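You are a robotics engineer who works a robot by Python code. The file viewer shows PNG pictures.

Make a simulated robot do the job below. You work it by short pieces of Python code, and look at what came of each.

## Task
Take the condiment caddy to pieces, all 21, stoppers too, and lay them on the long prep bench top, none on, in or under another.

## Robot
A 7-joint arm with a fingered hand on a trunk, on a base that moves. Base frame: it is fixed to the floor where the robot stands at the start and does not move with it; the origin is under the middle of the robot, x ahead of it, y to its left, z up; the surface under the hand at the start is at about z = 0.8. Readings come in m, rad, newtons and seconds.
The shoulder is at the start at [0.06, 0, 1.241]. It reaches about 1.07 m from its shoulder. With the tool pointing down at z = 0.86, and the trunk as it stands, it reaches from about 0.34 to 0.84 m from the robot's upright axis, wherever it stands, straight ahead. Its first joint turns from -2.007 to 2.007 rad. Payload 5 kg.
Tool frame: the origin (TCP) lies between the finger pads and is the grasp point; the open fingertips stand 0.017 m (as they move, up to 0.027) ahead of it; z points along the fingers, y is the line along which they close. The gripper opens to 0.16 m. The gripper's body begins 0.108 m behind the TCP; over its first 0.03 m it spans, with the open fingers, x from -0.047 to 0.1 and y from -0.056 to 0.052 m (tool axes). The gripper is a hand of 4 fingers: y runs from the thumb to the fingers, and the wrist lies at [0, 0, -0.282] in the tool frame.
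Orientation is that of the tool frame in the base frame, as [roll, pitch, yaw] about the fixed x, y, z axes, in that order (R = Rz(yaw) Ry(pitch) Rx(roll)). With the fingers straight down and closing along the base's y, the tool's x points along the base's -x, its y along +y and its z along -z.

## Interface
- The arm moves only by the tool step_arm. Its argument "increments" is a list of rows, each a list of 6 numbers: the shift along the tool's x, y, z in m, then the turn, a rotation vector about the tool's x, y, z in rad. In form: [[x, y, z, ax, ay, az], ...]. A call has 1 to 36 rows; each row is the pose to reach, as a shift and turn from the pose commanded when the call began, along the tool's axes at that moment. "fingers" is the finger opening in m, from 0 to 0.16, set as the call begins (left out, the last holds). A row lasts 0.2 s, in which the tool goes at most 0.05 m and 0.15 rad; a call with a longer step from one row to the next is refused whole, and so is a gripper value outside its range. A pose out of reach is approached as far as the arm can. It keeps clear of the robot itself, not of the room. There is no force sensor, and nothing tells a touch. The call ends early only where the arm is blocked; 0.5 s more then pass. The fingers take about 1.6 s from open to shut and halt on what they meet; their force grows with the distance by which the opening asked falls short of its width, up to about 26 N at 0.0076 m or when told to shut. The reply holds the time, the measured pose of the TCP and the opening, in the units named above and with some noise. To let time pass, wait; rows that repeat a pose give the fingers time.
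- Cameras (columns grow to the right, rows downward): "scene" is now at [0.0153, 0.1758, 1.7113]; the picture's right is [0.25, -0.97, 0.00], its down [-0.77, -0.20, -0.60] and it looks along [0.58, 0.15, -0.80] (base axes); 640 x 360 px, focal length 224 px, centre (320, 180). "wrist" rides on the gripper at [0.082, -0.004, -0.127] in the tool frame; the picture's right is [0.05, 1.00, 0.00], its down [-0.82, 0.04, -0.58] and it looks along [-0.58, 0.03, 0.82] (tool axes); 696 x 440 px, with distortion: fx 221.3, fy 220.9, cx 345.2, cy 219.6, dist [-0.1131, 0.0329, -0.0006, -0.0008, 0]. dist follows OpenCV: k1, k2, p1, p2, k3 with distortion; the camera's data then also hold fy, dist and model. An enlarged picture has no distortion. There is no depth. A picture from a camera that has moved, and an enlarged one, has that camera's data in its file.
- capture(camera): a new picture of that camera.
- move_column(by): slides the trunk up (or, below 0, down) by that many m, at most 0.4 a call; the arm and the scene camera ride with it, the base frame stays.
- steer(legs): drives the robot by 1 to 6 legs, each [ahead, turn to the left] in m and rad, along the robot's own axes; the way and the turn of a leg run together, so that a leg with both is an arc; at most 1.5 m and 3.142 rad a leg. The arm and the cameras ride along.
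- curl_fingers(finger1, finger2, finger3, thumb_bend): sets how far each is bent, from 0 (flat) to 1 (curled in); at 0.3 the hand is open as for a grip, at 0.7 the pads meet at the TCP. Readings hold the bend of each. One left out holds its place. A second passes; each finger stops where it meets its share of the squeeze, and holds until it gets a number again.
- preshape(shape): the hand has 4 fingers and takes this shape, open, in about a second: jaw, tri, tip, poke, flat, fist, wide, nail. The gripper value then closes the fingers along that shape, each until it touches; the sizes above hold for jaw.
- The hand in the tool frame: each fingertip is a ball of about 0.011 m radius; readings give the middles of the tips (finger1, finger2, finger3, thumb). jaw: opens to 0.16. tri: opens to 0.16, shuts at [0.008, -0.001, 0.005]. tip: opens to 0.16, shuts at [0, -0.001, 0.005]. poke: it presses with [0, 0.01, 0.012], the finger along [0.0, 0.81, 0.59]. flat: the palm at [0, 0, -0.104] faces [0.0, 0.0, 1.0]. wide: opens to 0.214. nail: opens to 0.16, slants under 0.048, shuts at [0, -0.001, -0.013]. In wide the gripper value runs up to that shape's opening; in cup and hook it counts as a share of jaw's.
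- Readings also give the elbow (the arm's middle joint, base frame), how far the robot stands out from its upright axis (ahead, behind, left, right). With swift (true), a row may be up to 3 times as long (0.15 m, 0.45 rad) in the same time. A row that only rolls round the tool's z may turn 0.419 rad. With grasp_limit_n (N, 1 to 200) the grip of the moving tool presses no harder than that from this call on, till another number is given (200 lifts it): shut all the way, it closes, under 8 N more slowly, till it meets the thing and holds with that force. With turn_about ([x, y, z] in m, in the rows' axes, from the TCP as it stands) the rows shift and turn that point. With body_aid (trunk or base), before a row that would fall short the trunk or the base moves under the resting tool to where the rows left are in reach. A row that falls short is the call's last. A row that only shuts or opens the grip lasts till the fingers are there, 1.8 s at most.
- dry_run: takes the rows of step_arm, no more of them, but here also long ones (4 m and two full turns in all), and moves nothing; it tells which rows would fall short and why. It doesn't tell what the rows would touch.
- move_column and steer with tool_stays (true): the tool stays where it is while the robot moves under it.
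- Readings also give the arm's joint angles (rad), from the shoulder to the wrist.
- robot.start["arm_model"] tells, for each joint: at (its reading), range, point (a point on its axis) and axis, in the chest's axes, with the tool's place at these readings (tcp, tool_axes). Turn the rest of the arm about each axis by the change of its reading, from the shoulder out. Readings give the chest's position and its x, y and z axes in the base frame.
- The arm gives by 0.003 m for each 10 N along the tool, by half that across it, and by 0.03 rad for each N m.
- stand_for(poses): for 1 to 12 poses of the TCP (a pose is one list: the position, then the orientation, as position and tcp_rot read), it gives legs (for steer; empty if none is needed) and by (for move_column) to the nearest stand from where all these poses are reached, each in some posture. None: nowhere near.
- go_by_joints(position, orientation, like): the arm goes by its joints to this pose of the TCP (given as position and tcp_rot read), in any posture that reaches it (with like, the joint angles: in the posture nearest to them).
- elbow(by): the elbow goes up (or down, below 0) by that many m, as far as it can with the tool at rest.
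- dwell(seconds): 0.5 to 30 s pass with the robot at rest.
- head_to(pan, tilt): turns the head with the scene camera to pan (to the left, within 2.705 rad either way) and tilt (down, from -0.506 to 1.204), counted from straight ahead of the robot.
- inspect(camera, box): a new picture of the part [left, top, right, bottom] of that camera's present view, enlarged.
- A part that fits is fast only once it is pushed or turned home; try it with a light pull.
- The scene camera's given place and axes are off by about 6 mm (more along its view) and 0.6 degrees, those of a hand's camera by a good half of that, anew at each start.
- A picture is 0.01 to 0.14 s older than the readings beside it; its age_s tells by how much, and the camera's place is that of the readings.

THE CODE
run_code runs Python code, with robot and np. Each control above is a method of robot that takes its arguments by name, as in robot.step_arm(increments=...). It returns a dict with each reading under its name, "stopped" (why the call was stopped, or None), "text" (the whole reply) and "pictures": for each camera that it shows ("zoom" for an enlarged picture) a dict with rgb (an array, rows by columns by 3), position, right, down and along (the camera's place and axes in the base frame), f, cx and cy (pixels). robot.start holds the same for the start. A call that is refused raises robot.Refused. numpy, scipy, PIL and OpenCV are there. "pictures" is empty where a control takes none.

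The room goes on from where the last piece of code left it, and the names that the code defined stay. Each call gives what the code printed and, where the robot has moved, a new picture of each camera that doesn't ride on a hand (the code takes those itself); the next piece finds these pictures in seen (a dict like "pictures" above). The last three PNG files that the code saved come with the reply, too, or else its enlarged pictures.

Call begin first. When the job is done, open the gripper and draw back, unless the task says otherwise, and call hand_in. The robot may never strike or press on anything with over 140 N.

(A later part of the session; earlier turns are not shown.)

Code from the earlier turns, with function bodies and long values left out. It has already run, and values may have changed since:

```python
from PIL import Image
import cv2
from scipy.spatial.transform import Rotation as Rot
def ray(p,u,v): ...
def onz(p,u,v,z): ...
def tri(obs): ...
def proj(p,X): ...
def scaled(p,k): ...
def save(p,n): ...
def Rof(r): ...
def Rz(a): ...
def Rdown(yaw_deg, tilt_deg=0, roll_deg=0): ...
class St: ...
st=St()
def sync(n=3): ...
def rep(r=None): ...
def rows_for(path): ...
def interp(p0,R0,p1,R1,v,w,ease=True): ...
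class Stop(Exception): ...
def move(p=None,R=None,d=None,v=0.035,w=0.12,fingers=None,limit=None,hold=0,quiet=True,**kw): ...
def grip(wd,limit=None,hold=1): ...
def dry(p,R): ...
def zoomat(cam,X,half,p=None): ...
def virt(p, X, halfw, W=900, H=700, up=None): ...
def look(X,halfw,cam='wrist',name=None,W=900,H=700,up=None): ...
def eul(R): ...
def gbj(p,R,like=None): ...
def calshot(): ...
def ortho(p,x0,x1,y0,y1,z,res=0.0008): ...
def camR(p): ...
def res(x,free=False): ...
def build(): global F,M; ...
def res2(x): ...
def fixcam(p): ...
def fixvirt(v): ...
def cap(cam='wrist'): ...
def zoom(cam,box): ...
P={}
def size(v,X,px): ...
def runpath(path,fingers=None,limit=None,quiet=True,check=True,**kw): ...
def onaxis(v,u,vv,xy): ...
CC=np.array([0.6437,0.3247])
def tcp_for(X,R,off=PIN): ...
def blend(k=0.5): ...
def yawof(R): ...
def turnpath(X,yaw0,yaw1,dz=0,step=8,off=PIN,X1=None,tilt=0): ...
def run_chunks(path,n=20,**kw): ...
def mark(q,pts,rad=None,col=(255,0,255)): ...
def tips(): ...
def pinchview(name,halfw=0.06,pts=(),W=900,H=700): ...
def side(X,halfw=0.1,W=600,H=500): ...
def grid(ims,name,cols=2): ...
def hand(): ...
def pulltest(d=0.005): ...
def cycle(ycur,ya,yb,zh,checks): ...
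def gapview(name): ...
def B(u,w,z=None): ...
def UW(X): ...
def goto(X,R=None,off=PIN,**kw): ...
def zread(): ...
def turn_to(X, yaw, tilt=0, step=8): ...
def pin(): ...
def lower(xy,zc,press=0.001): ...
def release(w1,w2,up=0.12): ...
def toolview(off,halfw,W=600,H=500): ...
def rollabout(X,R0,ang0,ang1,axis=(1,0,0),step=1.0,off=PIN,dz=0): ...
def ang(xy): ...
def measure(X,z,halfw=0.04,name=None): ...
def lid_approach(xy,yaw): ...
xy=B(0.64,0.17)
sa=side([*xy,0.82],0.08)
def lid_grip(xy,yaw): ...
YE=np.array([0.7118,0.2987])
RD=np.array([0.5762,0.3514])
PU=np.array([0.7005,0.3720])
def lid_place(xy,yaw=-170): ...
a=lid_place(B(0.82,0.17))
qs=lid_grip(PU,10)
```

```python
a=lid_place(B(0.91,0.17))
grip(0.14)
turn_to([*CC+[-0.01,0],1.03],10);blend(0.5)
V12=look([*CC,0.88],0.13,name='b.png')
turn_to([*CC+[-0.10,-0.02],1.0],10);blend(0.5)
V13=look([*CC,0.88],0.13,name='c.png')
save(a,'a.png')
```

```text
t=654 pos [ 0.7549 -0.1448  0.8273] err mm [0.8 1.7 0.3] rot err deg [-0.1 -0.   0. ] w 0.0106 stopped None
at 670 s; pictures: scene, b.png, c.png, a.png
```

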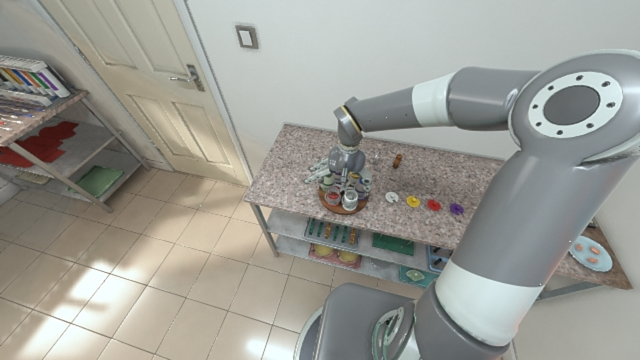

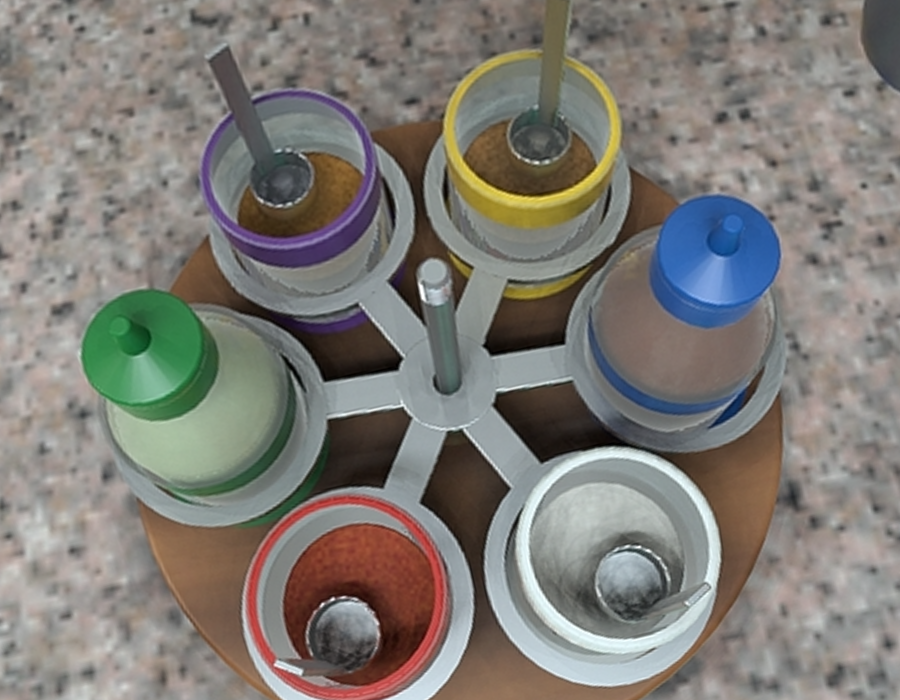

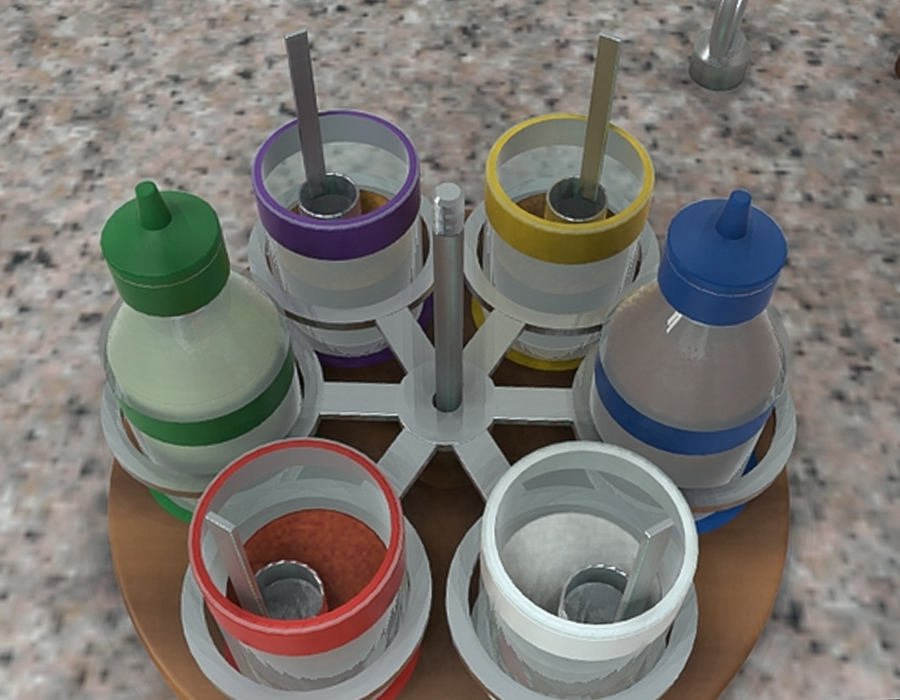

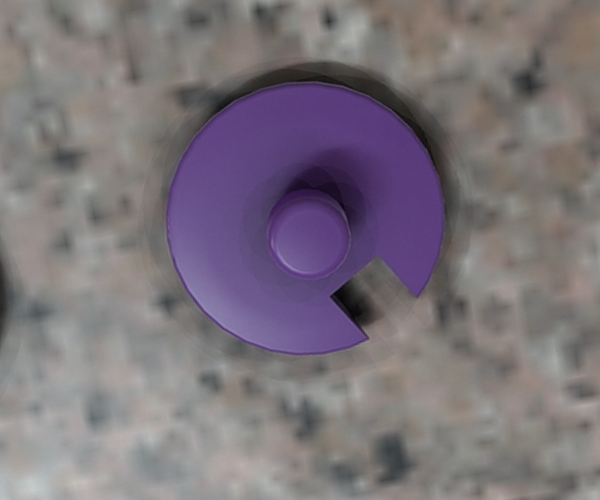

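```python
for n,o in {
 'purple spoon':[(V12,218,51),(V13,297,35)],
 'yellow spoon':[(V13,609,38),(V12,561,-8)],
 'red spoon':[(V12,288,666),(V13,219,522)],
 'white spoon':[(V12,697,595),(V13,660,526)],
 'purple cup':[(V12,282,178),(V13,330,196)],
 'yellow cup':[(V12,540,136),(V13,577,200)],
 'red cup':[(V12,344,634),(V13,290,592)],
 'white cup':[(V12,633,583),(V13,595,596)],
 'purple rim':[(V12,289,169),(V13,337,172)],
 'yellow rim':[(V12,533,128),(V13,571,176)],
 'red rim':[(V12,347,597),(V13,297,533)],
 'white rim':[(V12,617,549),(V13,590,538)],
 'blue tip':[(V12,732,222),(V13,741,196)],
 'green tip':[(V12,120,325),(V13,146,188)],
 'rod top':[(V12,433,272),(V13,447,193)],
 'rack hub':[(V12,447,382),(V13,447,400)],
 }.items():
    X,e=tri(o);print(n,X,e,P.get(n));P[n+'2']=X
print('cup d',size(V12,P['red cup2'],76),'pot d',size(V12,P['red rim2'],205))
print('fill z?', tri([(V12,366,601),(V13,318,575)]), tri([(V12,606,557),(V13,574,572)]))
```

```text
purple spoon [0.7111 0.3833 0.9308] [0.0005, 0.0005] [0.7158 0.3843 0.926 ]
yellow spoon [0.727  0.2931 0.9304] [0.0002, 0.0002] [0.7312 0.2928 0.9261]
red spoon [0.5564 0.3576 0.9296] [0.0005, 0.0005] [0.5581 0.3578 0.9254]
white spoon [0.5711 0.2682 0.9315] [0.0007, 0.0007] [0.5728 0.2658 0.9262]
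purple cup [0.704  0.3774 0.8722] [0.0008, 0.0008] None
yellow cup [0.7168 0.296  0.8726] [0.0005, 0.0005] None
red cup [0.5651 0.3524 0.8755] [0.0012, 0.0012] None
white cup [0.578  0.2753 0.8765] [0.0001, 0.0001] None
purple rim [0.6972 0.3714 0.8909] [0.0006, 0.0006] None
yellow rim [0.7098 0.2989 0.8899] [0.0006, 0.0006] None
red rim [0.5735 0.3501 0.8928] [0.0006, 0.0006] None
white rim [0.5855 0.2801 0.8922] [0.0009, 0.0009] None
blue tip [0.6522 0.2574 0.9472] [0.0008, 0.0008] [0.6561 0.2535 0.9424]
green tip [0.6294 0.3958 0.9471] [0.0004, 0.0004] [0.6327 0.397  0.9424]
rod top [0.6413 0.3254 0.9465] [0.0004, 0.0004] None
rack hub [0.6404 0.3258 0.8582] [0.0007, 0.0007] None
cup d 0.02058943977163508 pot d 0.052698444943440136
fill z? (array([0.5742, 0.348 , 0.8675]), [0.0009, 0.0009]) (array([0.5855, 0.2814, 0.8719]), [0.0002, 0.0002])
at 670 s; pictures: none, as the robot has not moved
```

```python
SP={k:onz(V12,*uv,0.926)[:2] for k,uv in {'purple':(218,51),'yellow':(561,-8),'red':(288,666),'white':(697,595)}.items()}
SP13={k:onz(V13,*uv,0.926)[:2] for k,uv in {'purple':(297,35),'yellow':(609,38),'red':(219,522),'white':(660,526)}.items()}
for k in SP:print(k,SP[k],SP13[k],P[k+' spoon'][:2])
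def spoon_hover(xy,yaw):
    turn_to([*xy,1.0],yaw);grip(0.024)
    goto([*xy,0.95],v=0.02);blend(0.6)
    v=look([*xy,0.91],0.04,W=600,H=500);return v
xy=P['purple spoon'][:2]+[-0.0015,0]
va=spoon_hover(xy,-50)
save(scaled(mark(va,[[*xy,0.926]]),1.5),'a.png')
```

```text
purple [0.7143 0.3853] [0.7171 0.385 ] [0.7158 0.3843]
yellow [0.7302 0.2928] [0.7328 0.2929] [0.7312 0.2928]
red [0.5563 0.3587] [0.5581 0.3583] [0.5581 0.3578]
white [0.5714 0.2679] [0.5742 0.2668] [0.5728 0.2658]
at 677 s; pictures: scene, a.png
```

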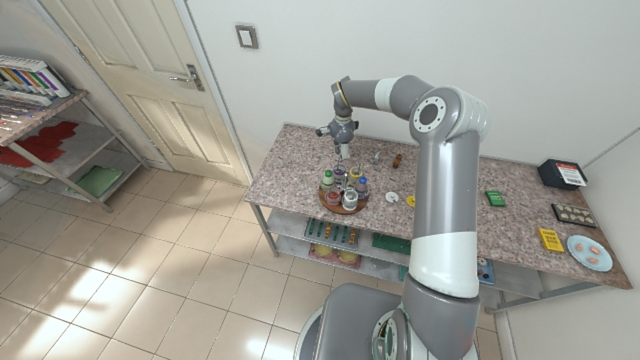

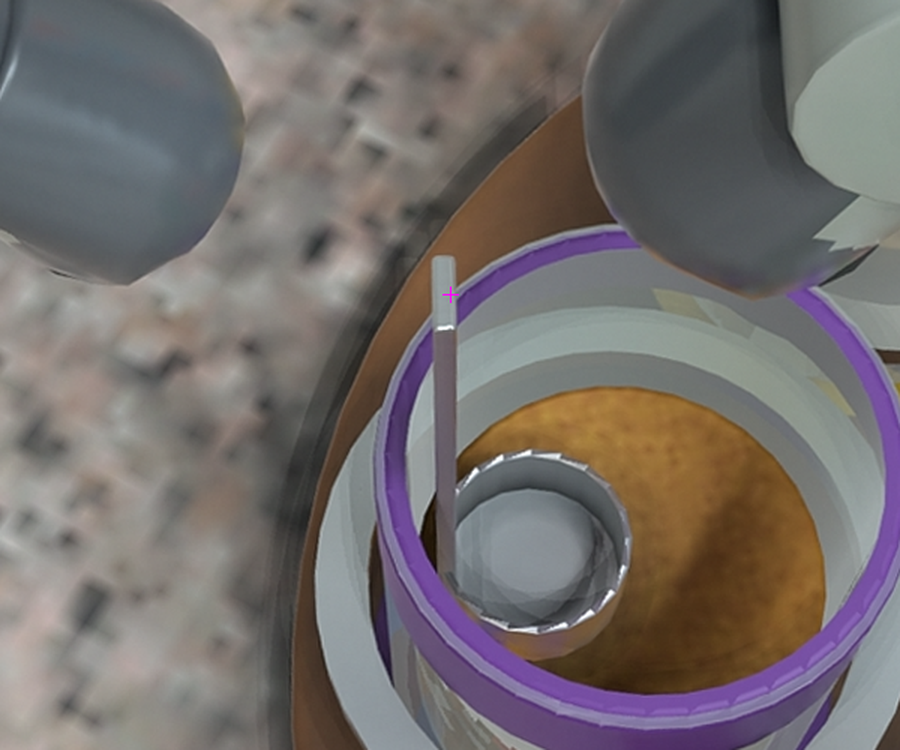

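```python
def spoon_take(xy):
    X=np.array([*xy,0.916])-0.001*st.R[:,1]
    goto(X,v=0.01);blend(0.3)
    qa=pinchview(None,0.04,W=600,H=500)
    grip(0.0,limit=8,hold=6);hand()
    move(d=[0,0,0.012],v=0.003,hold=1)
    qb=toolview([0,0,0.03],0.05)
    move(d=[0,0,0.06],v=0.008,hold=1);hand()
    return [qa,qb,toolview([0,0,0.03],0.05),side(pin()-[0,0,0.03],0.06)]
qs=spoon_take(xy);grid(qs,'a.png')
```

```text
shape tip w 0.0003 bend [0.25, 0.7, 0.25, 0.7] tips [[0.0303, 0.0968, 0.0043], [-0.0001, 0.0107, 0.006], [-0.0306, 0.0976, 0.0035], [-0.0007, -0.0101, 0.0035]]
shape tip w 0.0003 bend [0.28, 0.7, 0.26, 0.7] tips [[0.0295, 0.0953, 0.0045], [-0.0001, 0.0107, 0.006], [-0.0299, 0.0952, 0.0055], [-0.0007, -0.0101, 0.0035]]
at 687 s; pictures: scene, a.png
```

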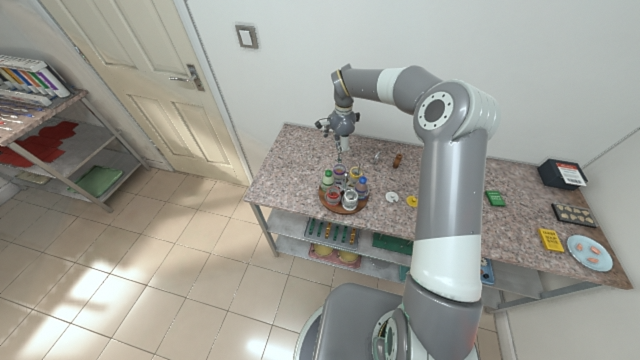

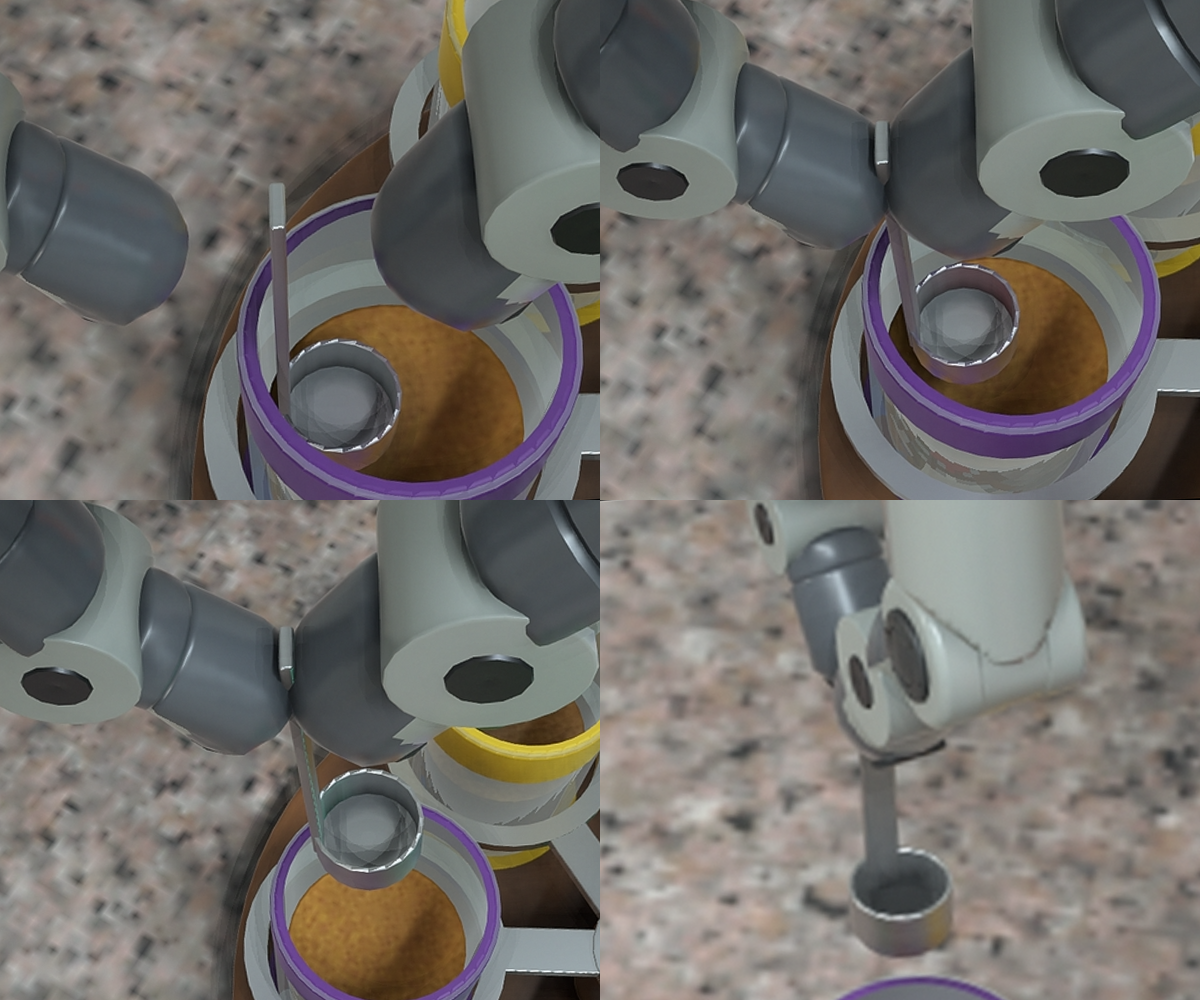

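```python
def circ3d(v,u,vv,wpx,dia):
    o,d=ray(v,u,vv);return o+d*(v['f']*dia/wpx)/(d@v['along'])
def intool(v,X): tp,tR=v['tcp'];return tR.T@(X-tp)
c0=circ3d(qs[0],344,396,114,0.0206);print('standing cup',c0,intool(qs[0],c0))
c1=circ3d(qs[2],368,321,109,0.0206);print('held cup',c1,intool(qs[2],c1))
v=toolview([0,-0.01,0.05],0.025,W=900,H=750);save(v,'a.png')
sv=look(pin()-[0,0,0.035],0.04,cam='scene',W=900,H=750);save(sv,'b.png')
```

```text
standing cup [0.7103 0.3751 0.8562] [-0.0045 -0.0097  0.0661]
held cup [0.7044 0.3764 0.9367] [ 0.0012 -0.0129  0.0569]
at 687 s; pictures: scene, a.png, b.png
```

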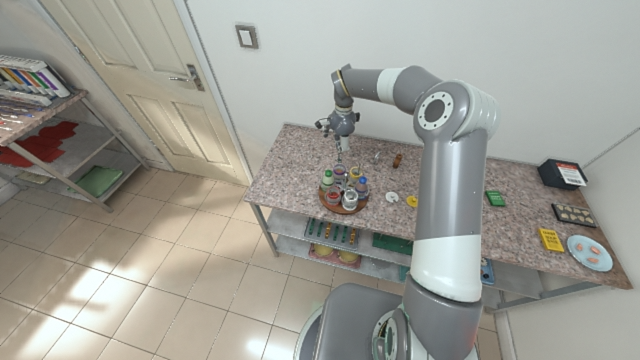

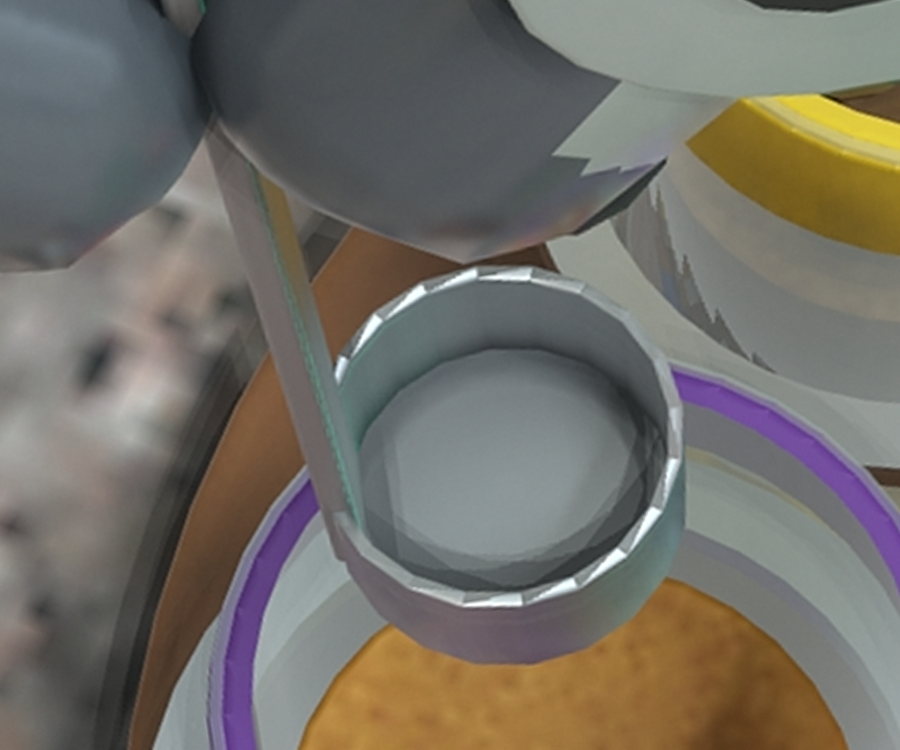

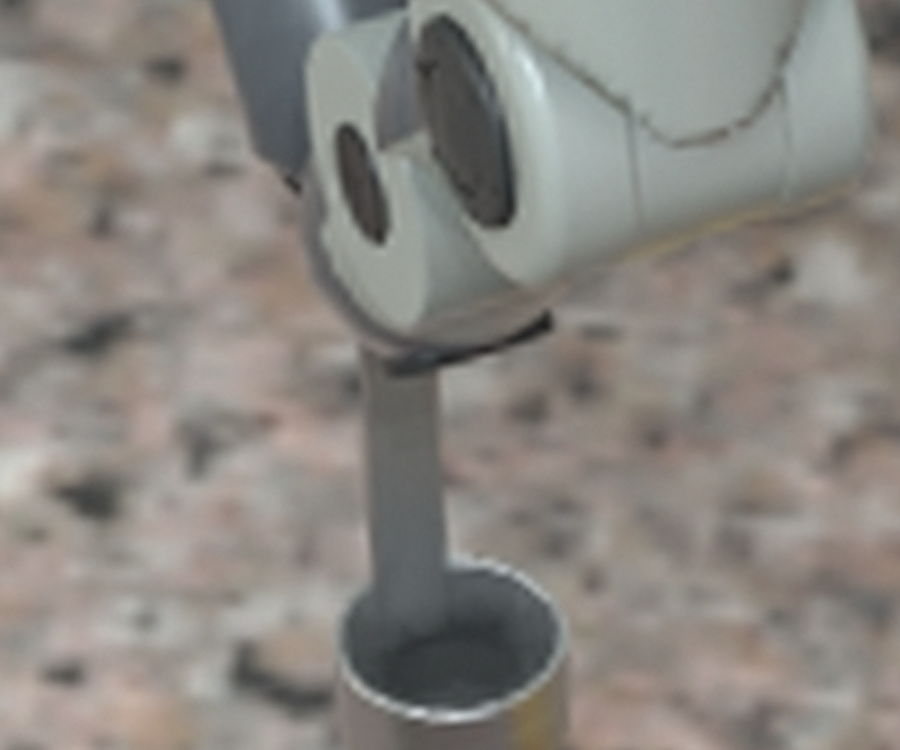

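```python
def onplane_tool(v,u,vv):
    tp,tR=v['tcp'];o,d=ray(v,u,vv);o=tR.T@(o-tp);d=tR.T@d;return o-d*o[0]/d[0]
print(onplane_tool(qs[0],344,396),onplane_tool(qs[2],368,321),onplane_tool(v,507,436),onplane_tool(v,510,664))
def Rx(a): return Rot.from_euler('x',np.radians(a)).as_matrix()
pc=cap();uc,vc=proj(pc,np.array(st.r['position'])+Rof(st.r)@[0,-0.013,0.06]);print(uc,vc)
CUPBOX=[uc-24,vc-16,uc+24,vc+16]
def cupshot(): return zoom('wrist',CUPBOX)['rgb']
xy=B(0.745,0.33)
turn_to([*pin()[:2],1.03],-50);turn_to([*xy,1.0],-80)
R=Rdown(-80)@Rx(-3.6)
goto([*xy,0.885],R,v=0.02);blend(0.5);goto([*xy,0.869],R,v=0.005);blend(0.3)
ims=[cupshot()];print(round(pin()[2],4))
for i in range(5):
    move(d=[0,0,-0.001]);a,b=zread();print(round(pin()[2],4),'diff',round(a-st.p[2],4),round(b-st.p[2]-0.1255,4));ims.append(cupshot())
grid([cv2.resize(i,(560,354)) for i in ims],'a.png',3)
sv=look([*xy,0.82],0.05,cam='scene',W=600,H=500);save(sv,'b.png')
```

```text
[ 0.     -0.0091  0.0557] [ 0.     -0.013   0.0596] [ 0.     -0.0133  0.0593] [ 0.     -0.0141  0.0984]
327.3991814000388 173.65458731929044
0.8692
0.8682 diff 0.0017 0.0013
0.8672 diff 0.0013 0.001
0.8662 diff 0.0004 0.001
0.8652 diff 0.0006 -0.0007
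0.8642 diff 0.0021 0.0003
at 701 s; pictures: scene, a.png, b.png
```

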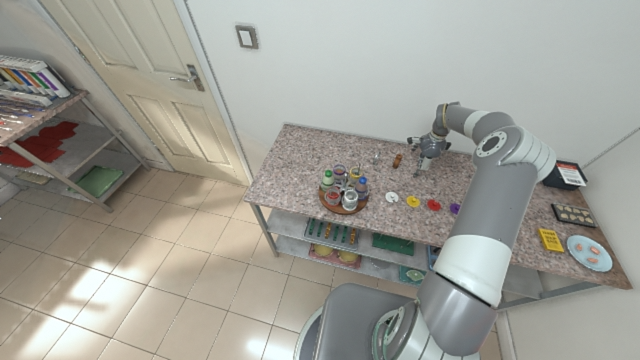

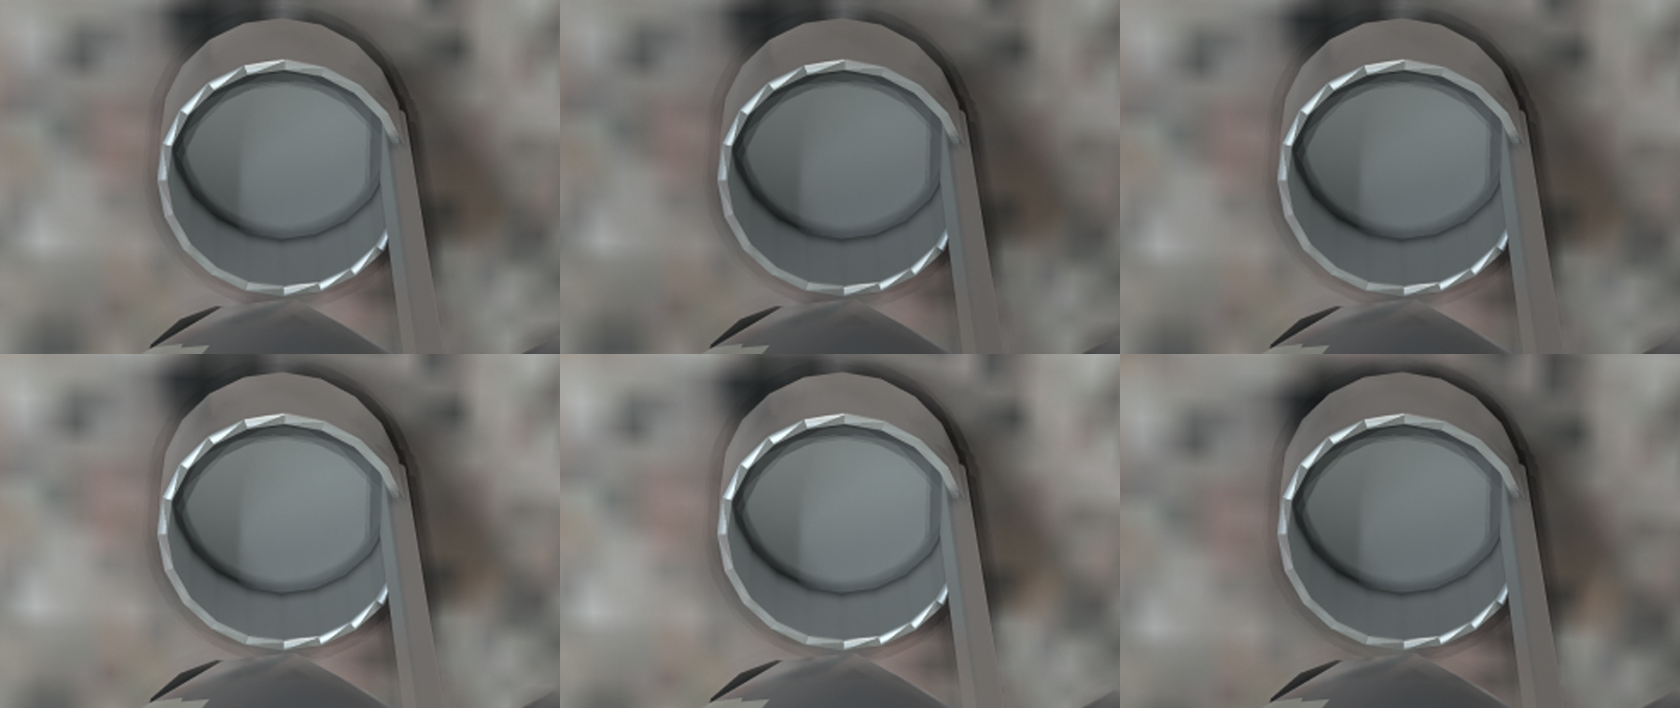

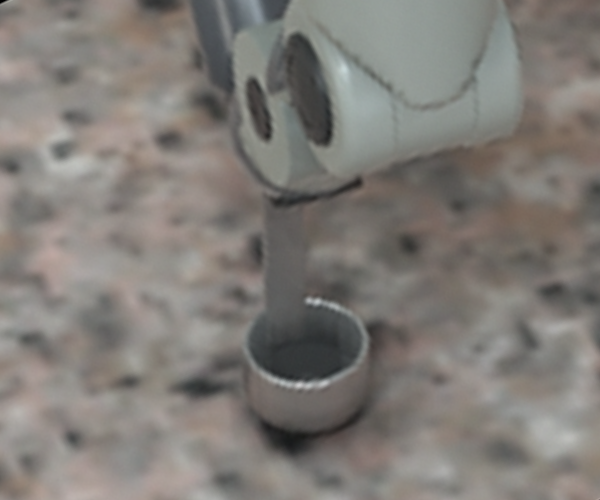

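```python
def gray(i): return cv2.GaussianBlur(cv2.cvtColor(i,cv2.COLOR_RGB2GRAY).astype(np.float32),(0,0),1.5)
def shift(a,b,box):
    x0,y0,x1,y1=box;A=gray(a);Bm=gray(b);T=A[y0:y1,x0:x1];m=18
    S=Bm[max(0,y0-m):y1+m,max(0,x0-m):x1+m];r=cv2.matchTemplate(S,T,cv2.TM_CCOEFF_NORMED);_,_,_,l=cv2.minMaxLoc(r)
    return (l[0]-(x0-max(0,x0-m)),l[1]-(y0-max(0,y0-m)))
print(ims[0].shape)
BG=(25,25,170,330);CB=(190,60,420,370)
print([shift(ims[i],ims[i+1],BG) for i in range(5)])
def touch_down(ims,n=6):
    for i in range(n):
        move(d=[0,0,-0.001]);a,b=zread();ims.append(cupshot())
        sb,sc=shift(ims[-2],ims[-1],BG),shift(ims[0],ims[-1],CB)
        print(round(pin()[2],4),'diff',round(a-st.p[2],4),round(b-st.p[2]-0.1255,4),'bg',sb,'cup',sc)
        if np.hypot(*sc)>=2 or abs(sb[1])<=1:break
touch_down(ims)
grid([cv2.resize(i,(560,354)) for i in ims[-3:]],'a.png',3)
sv=look([*xy,0.82],0.05,cam='scene',W=600,H=500);save(sv,'b.png')
```

```text
(441, 696, 3)
[(0, 0), (-3, 6), (-5, 8), (-3, 6), (2, 18)]
0.8632 diff -0.0003 -0.0008 bg (-7, -7) cup (0, 0)
0.8622 diff 0.0029 0.0002 bg (11, -3) cup (0, 0)
0.8612 diff 0.0014 0.0001 bg (-2, 13) cup (-3, -6)
at 704 s; pictures: scene, a.png, b.png
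```

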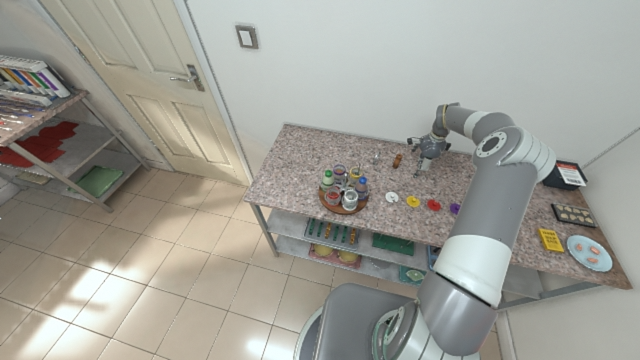

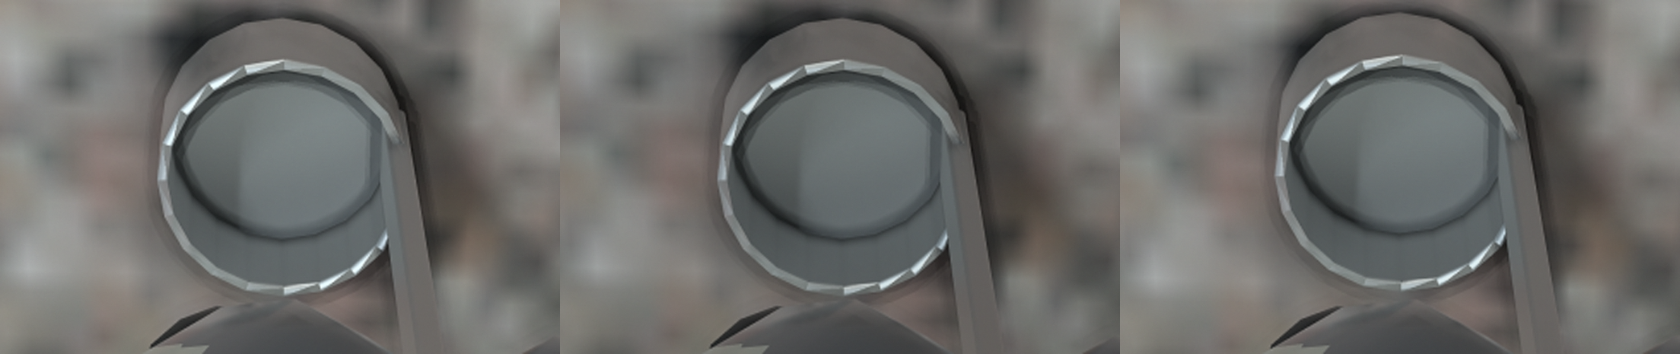

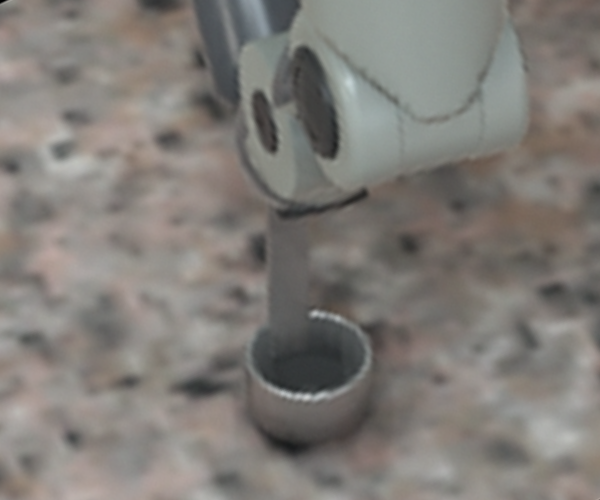

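```python
grip(0.007,limit=200,hold=4);qa=toolview([0,0,0.03],0.05)
grip(0.026,hold=3);qb=toolview([0,0,0.03],0.05)
move(d=[0,0,0.035],v=0.008);goto([*xy,1.0],Rdown(-80),v=0.03)
grid([qa,qb,look([*xy,0.83],0.06,cam='scene',W=600,H=500)],'a.png',3)
xy=P['yellow spoon'][:2]+[-0.0003,0]
va=spoon_hover(xy,-110)
save(scaled(mark(va,[[*xy,0.926]]),1.5),'b.png')
```

```text
at 717 s; pictures: scene, a.png, b.png
```

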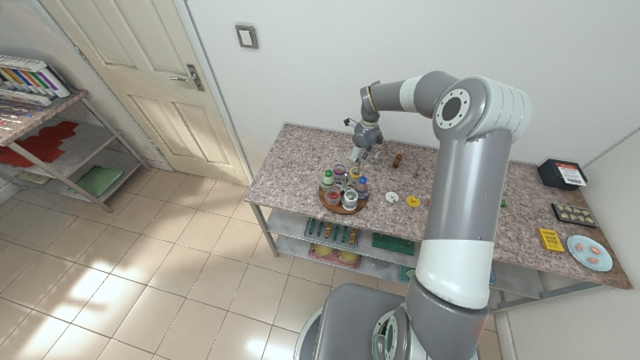

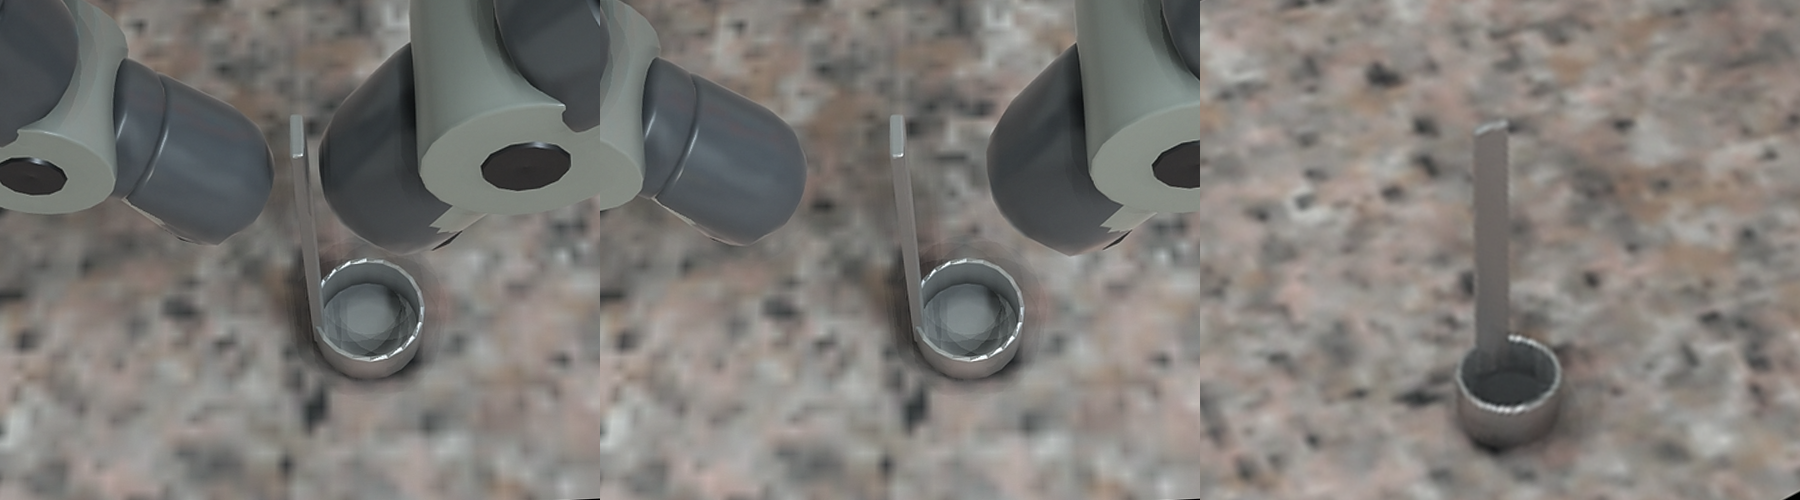

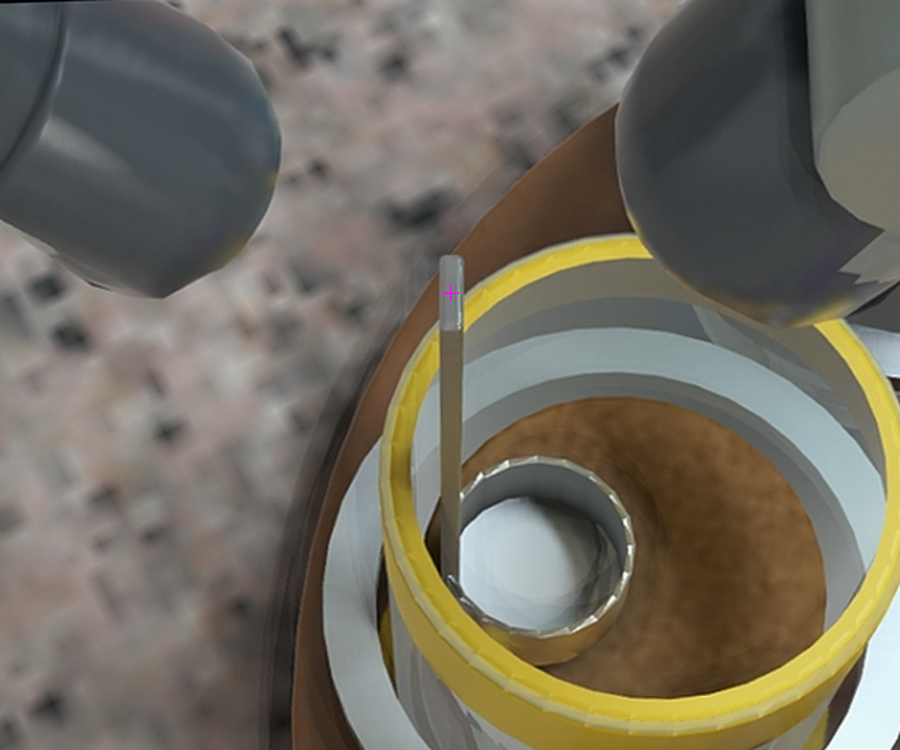

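```python
qs=spoon_take(xy);grid(qs,'a.png')
c=cupshot();print(shift(ims[0],c,CB));Image.fromarray(np.hstack([ims[0],c])).save('b.png')
```

```text
shape tip w 0.0 bend [0.22, 0.7, 0.23, 0.7] tips [[0.0301, 0.0999, 0.0023], [-0.0006, 0.0096, 0.006], [-0.0295, 0.0999, 0.0023], [-0.0004, -0.0098, 0.004]]
shape tip w 0.0 bend [0.26, 0.7, 0.27, 0.7] tips [[0.0299, 0.0965, 0.0049], [-0.0006, 0.0096, 0.006], [-0.0302, 0.0955, 0.0045], [-0.0004, -0.0098, 0.004]]
(14, 18)
at 726 s; pictures: scene, a.png, b.png
```

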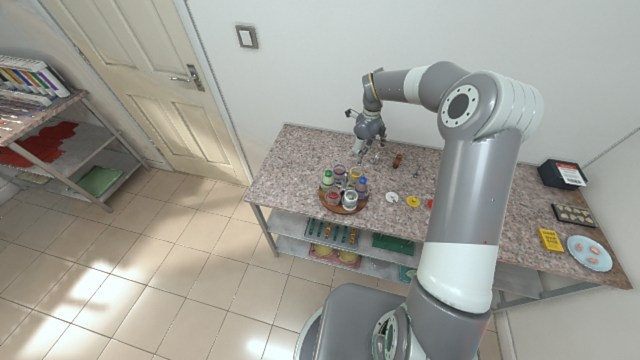

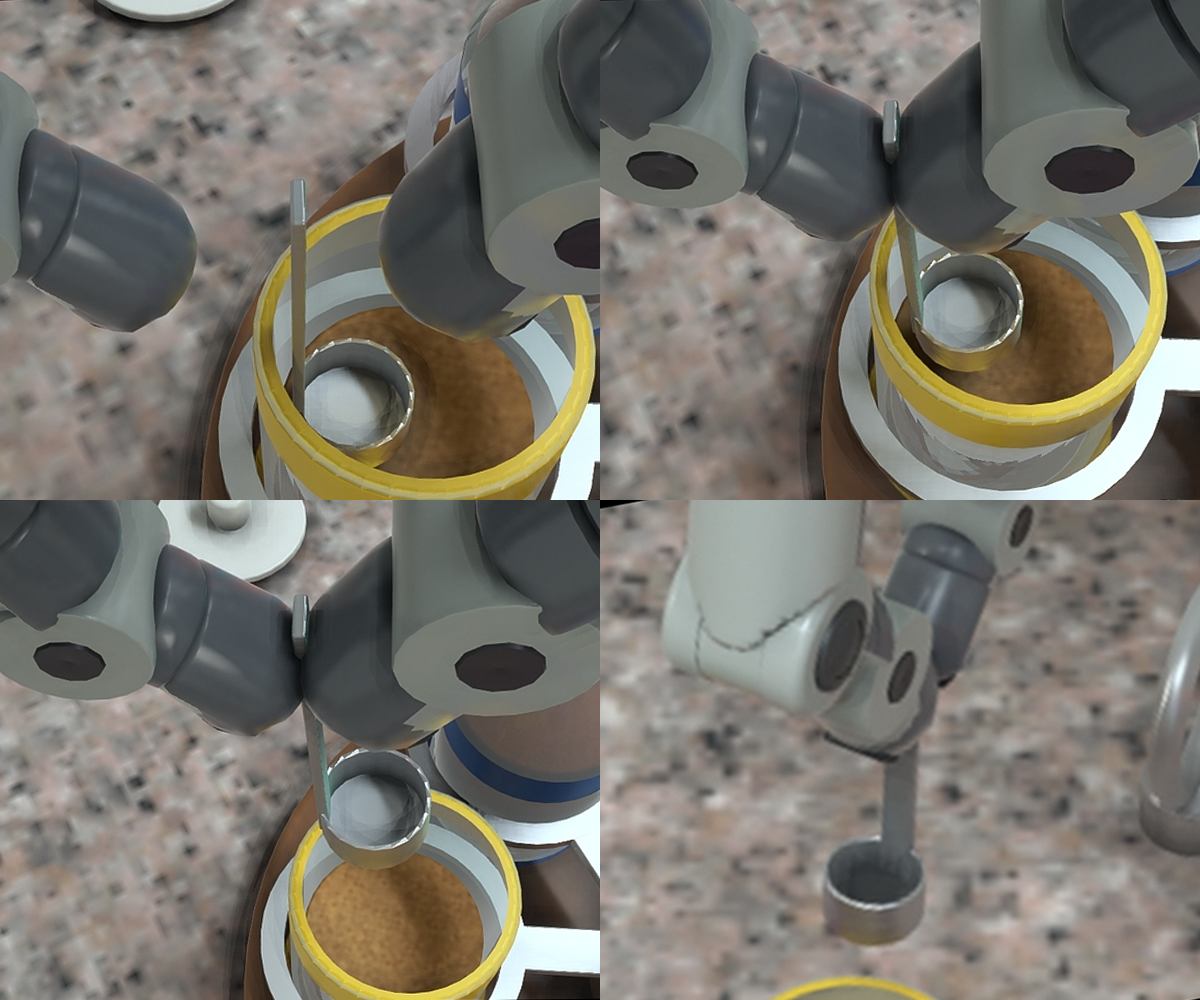

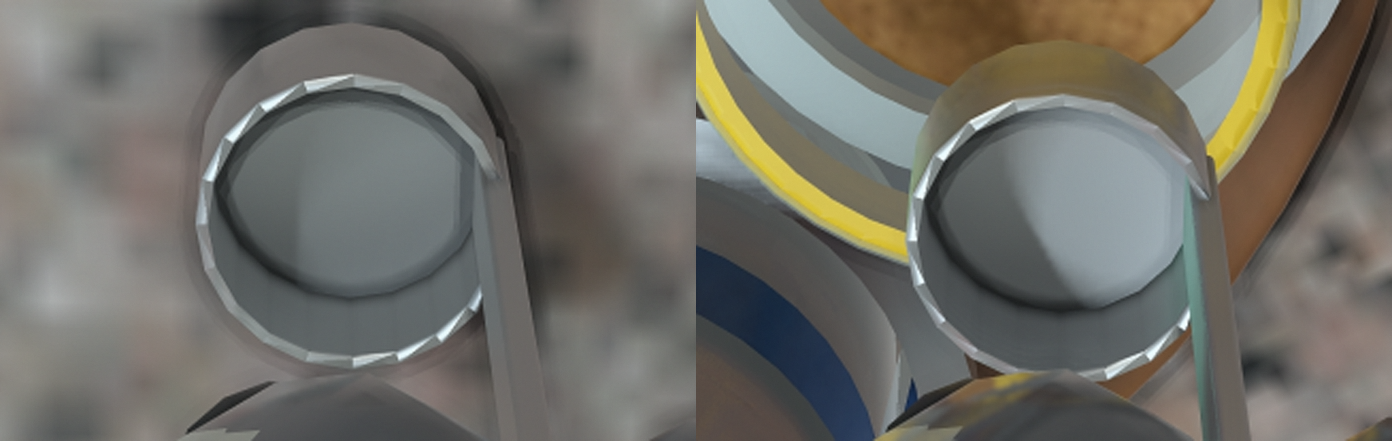

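```python
def spoon_place(xy,roll):
    turn_to([*pin()[:2],1.03],st.yaw);turn_to([*xy,1.02],-80)
    R=Rdown(-80)@Rx(-roll)
    goto([*xy,0.885],R,v=0.02);blend(0.5);goto([*xy,0.8655],R,v=0.004);blend(0.3)
    im=[cupshot()];last=0
    for i in range(8):
        move(d=[0,0,-0.001]);a,b=zread();im.append(cupshot())
        sb,sc=shift(im[-2],im[-1],BG),shift(im[0],im[-1],CB)
        df=(a+b-2*st.p[2]-0.1255)/2
        print(round(pin()[2],4),'diff',round(df,4),'bg',sb,'cup',sc)
        if np.hypot(*sc)>=2 or (df>0.002 and last>0.001):break
        last=df
    grip(0.007,limit=200,hold=4);grip(0.026,hold=3);qb=toolview([0,0,0.03],0.05)
    move(d=[0,0,0.035],v=0.008);goto([*xy,1.0],Rdown(-80),v=0.03)
    return qb
qb=spoon_place(B(0.805,0.33),2.7)
xy=P['red spoon'][:2]+[-0.0007,0.0005]
va=spoon_hover(xy,68)
grid([qb,mark(va,[[*xy,0.926]])],'a.png')
```

```text
0.8644 diff -0.0008 bg (7, 11) cup (0, 0)
0.8634 diff 0.0011 bg (2, 13) cup (0, 0)
0.8624 diff -0.0 bg (-3, 6) cup (0, 0)
0.8614 diff 0.0001 bg (-3, 6) cup (-1, 1)
0.8604 diff 0.0007 bg (-4, 2) cup (-4, 3)
at 755 s; pictures: scene, a.png
```

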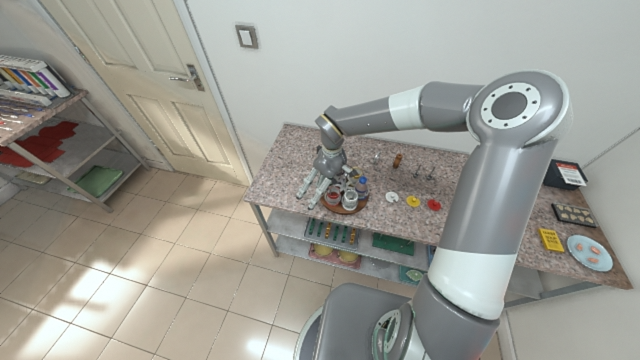

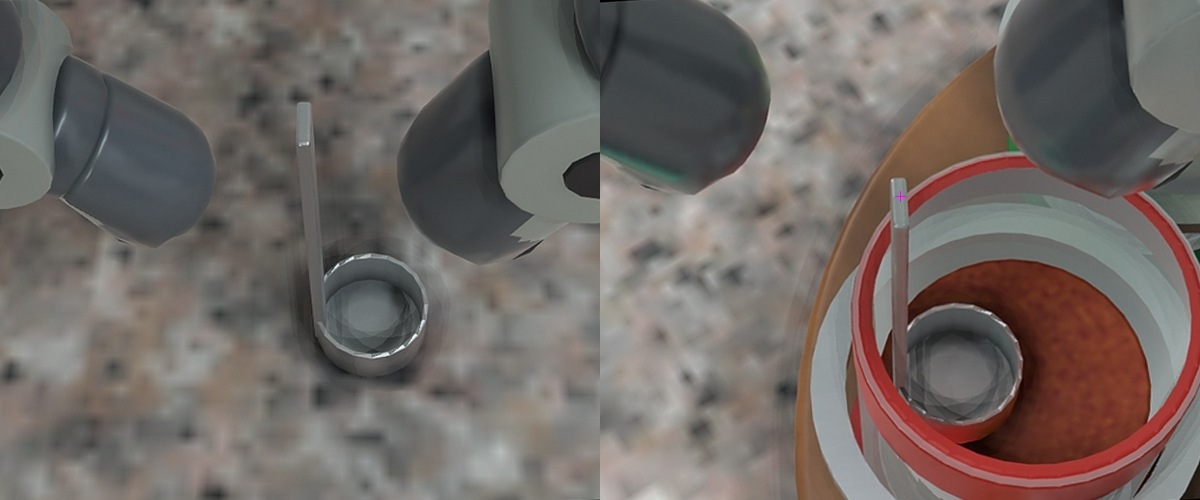

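```python
qs=spoon_take(xy+0.0007*st.R[:2,0]);grid(qs,'a.png')
c=cupshot();print(shift(ims[0],c,CB));Image.fromarray(np.hstack([ims[0],c])).save('b.png')
```

```text
shape tip w 0.0001 bend [0.25, 0.71, 0.24, 0.7] tips [[0.0299, 0.0972, 0.0029], [0.0002, 0.0087, 0.0068], [-0.03, 0.0984, 0.0028], [-0.0009, -0.0118, 0.0031]]
shape tip w 0.0001 bend [0.27, 0.71, 0.28, 0.7] tips [[0.03, 0.0939, 0.0045], [0.0002, 0.0087, 0.0068], [-0.0301, 0.0938, 0.0035], [-0.0009, -0.0118, 0.0031]]
(-18, 14)
at 765 s; pictures: scene, a.png, b.png
```

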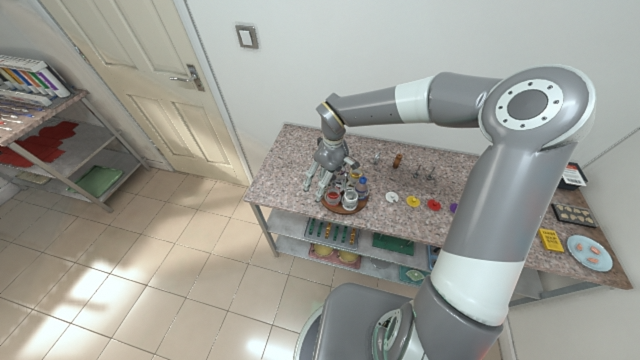

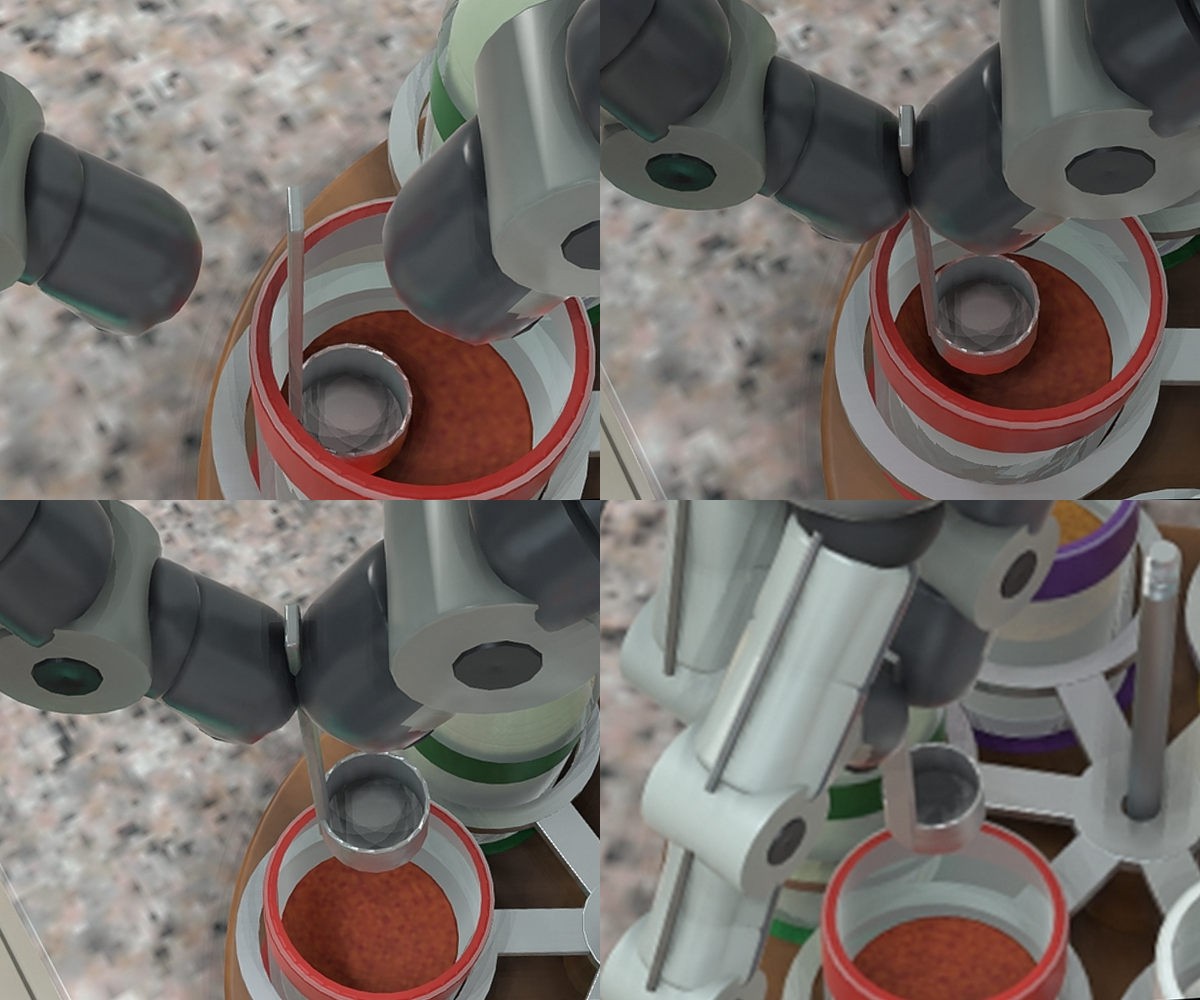

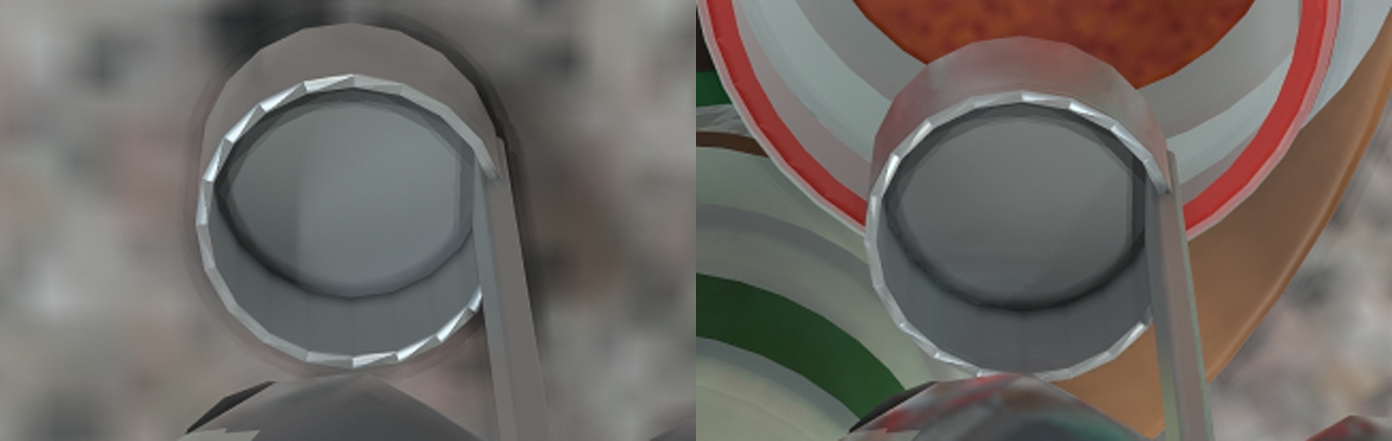

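```python
qb=spoon_place(B(0.865,0.33),4.0)
xy=np.array([0.5728,0.2672])
va=spoon_hover(xy,-230)
grid([qb,mark(va,[[*xy,0.926]])],'a.png');print(st.r['joint angles'])
```

```text
0.8635 diff -0.0021 bg (-1, 15) cup (0, 0)
0.8625 diff -0.0025 bg (0, 3) cup (0, 0)
0.8615 diff -0.0017 bg (0, 1) cup (0, 0)
0.8605 diff -0.0012 bg (-2, -7) cup (-1, -6)
[-0.185, 0.421, 0.19, 2.016, -0.339, 0.831, 2.85]
at 795 s; pictures: scene, a.png
```

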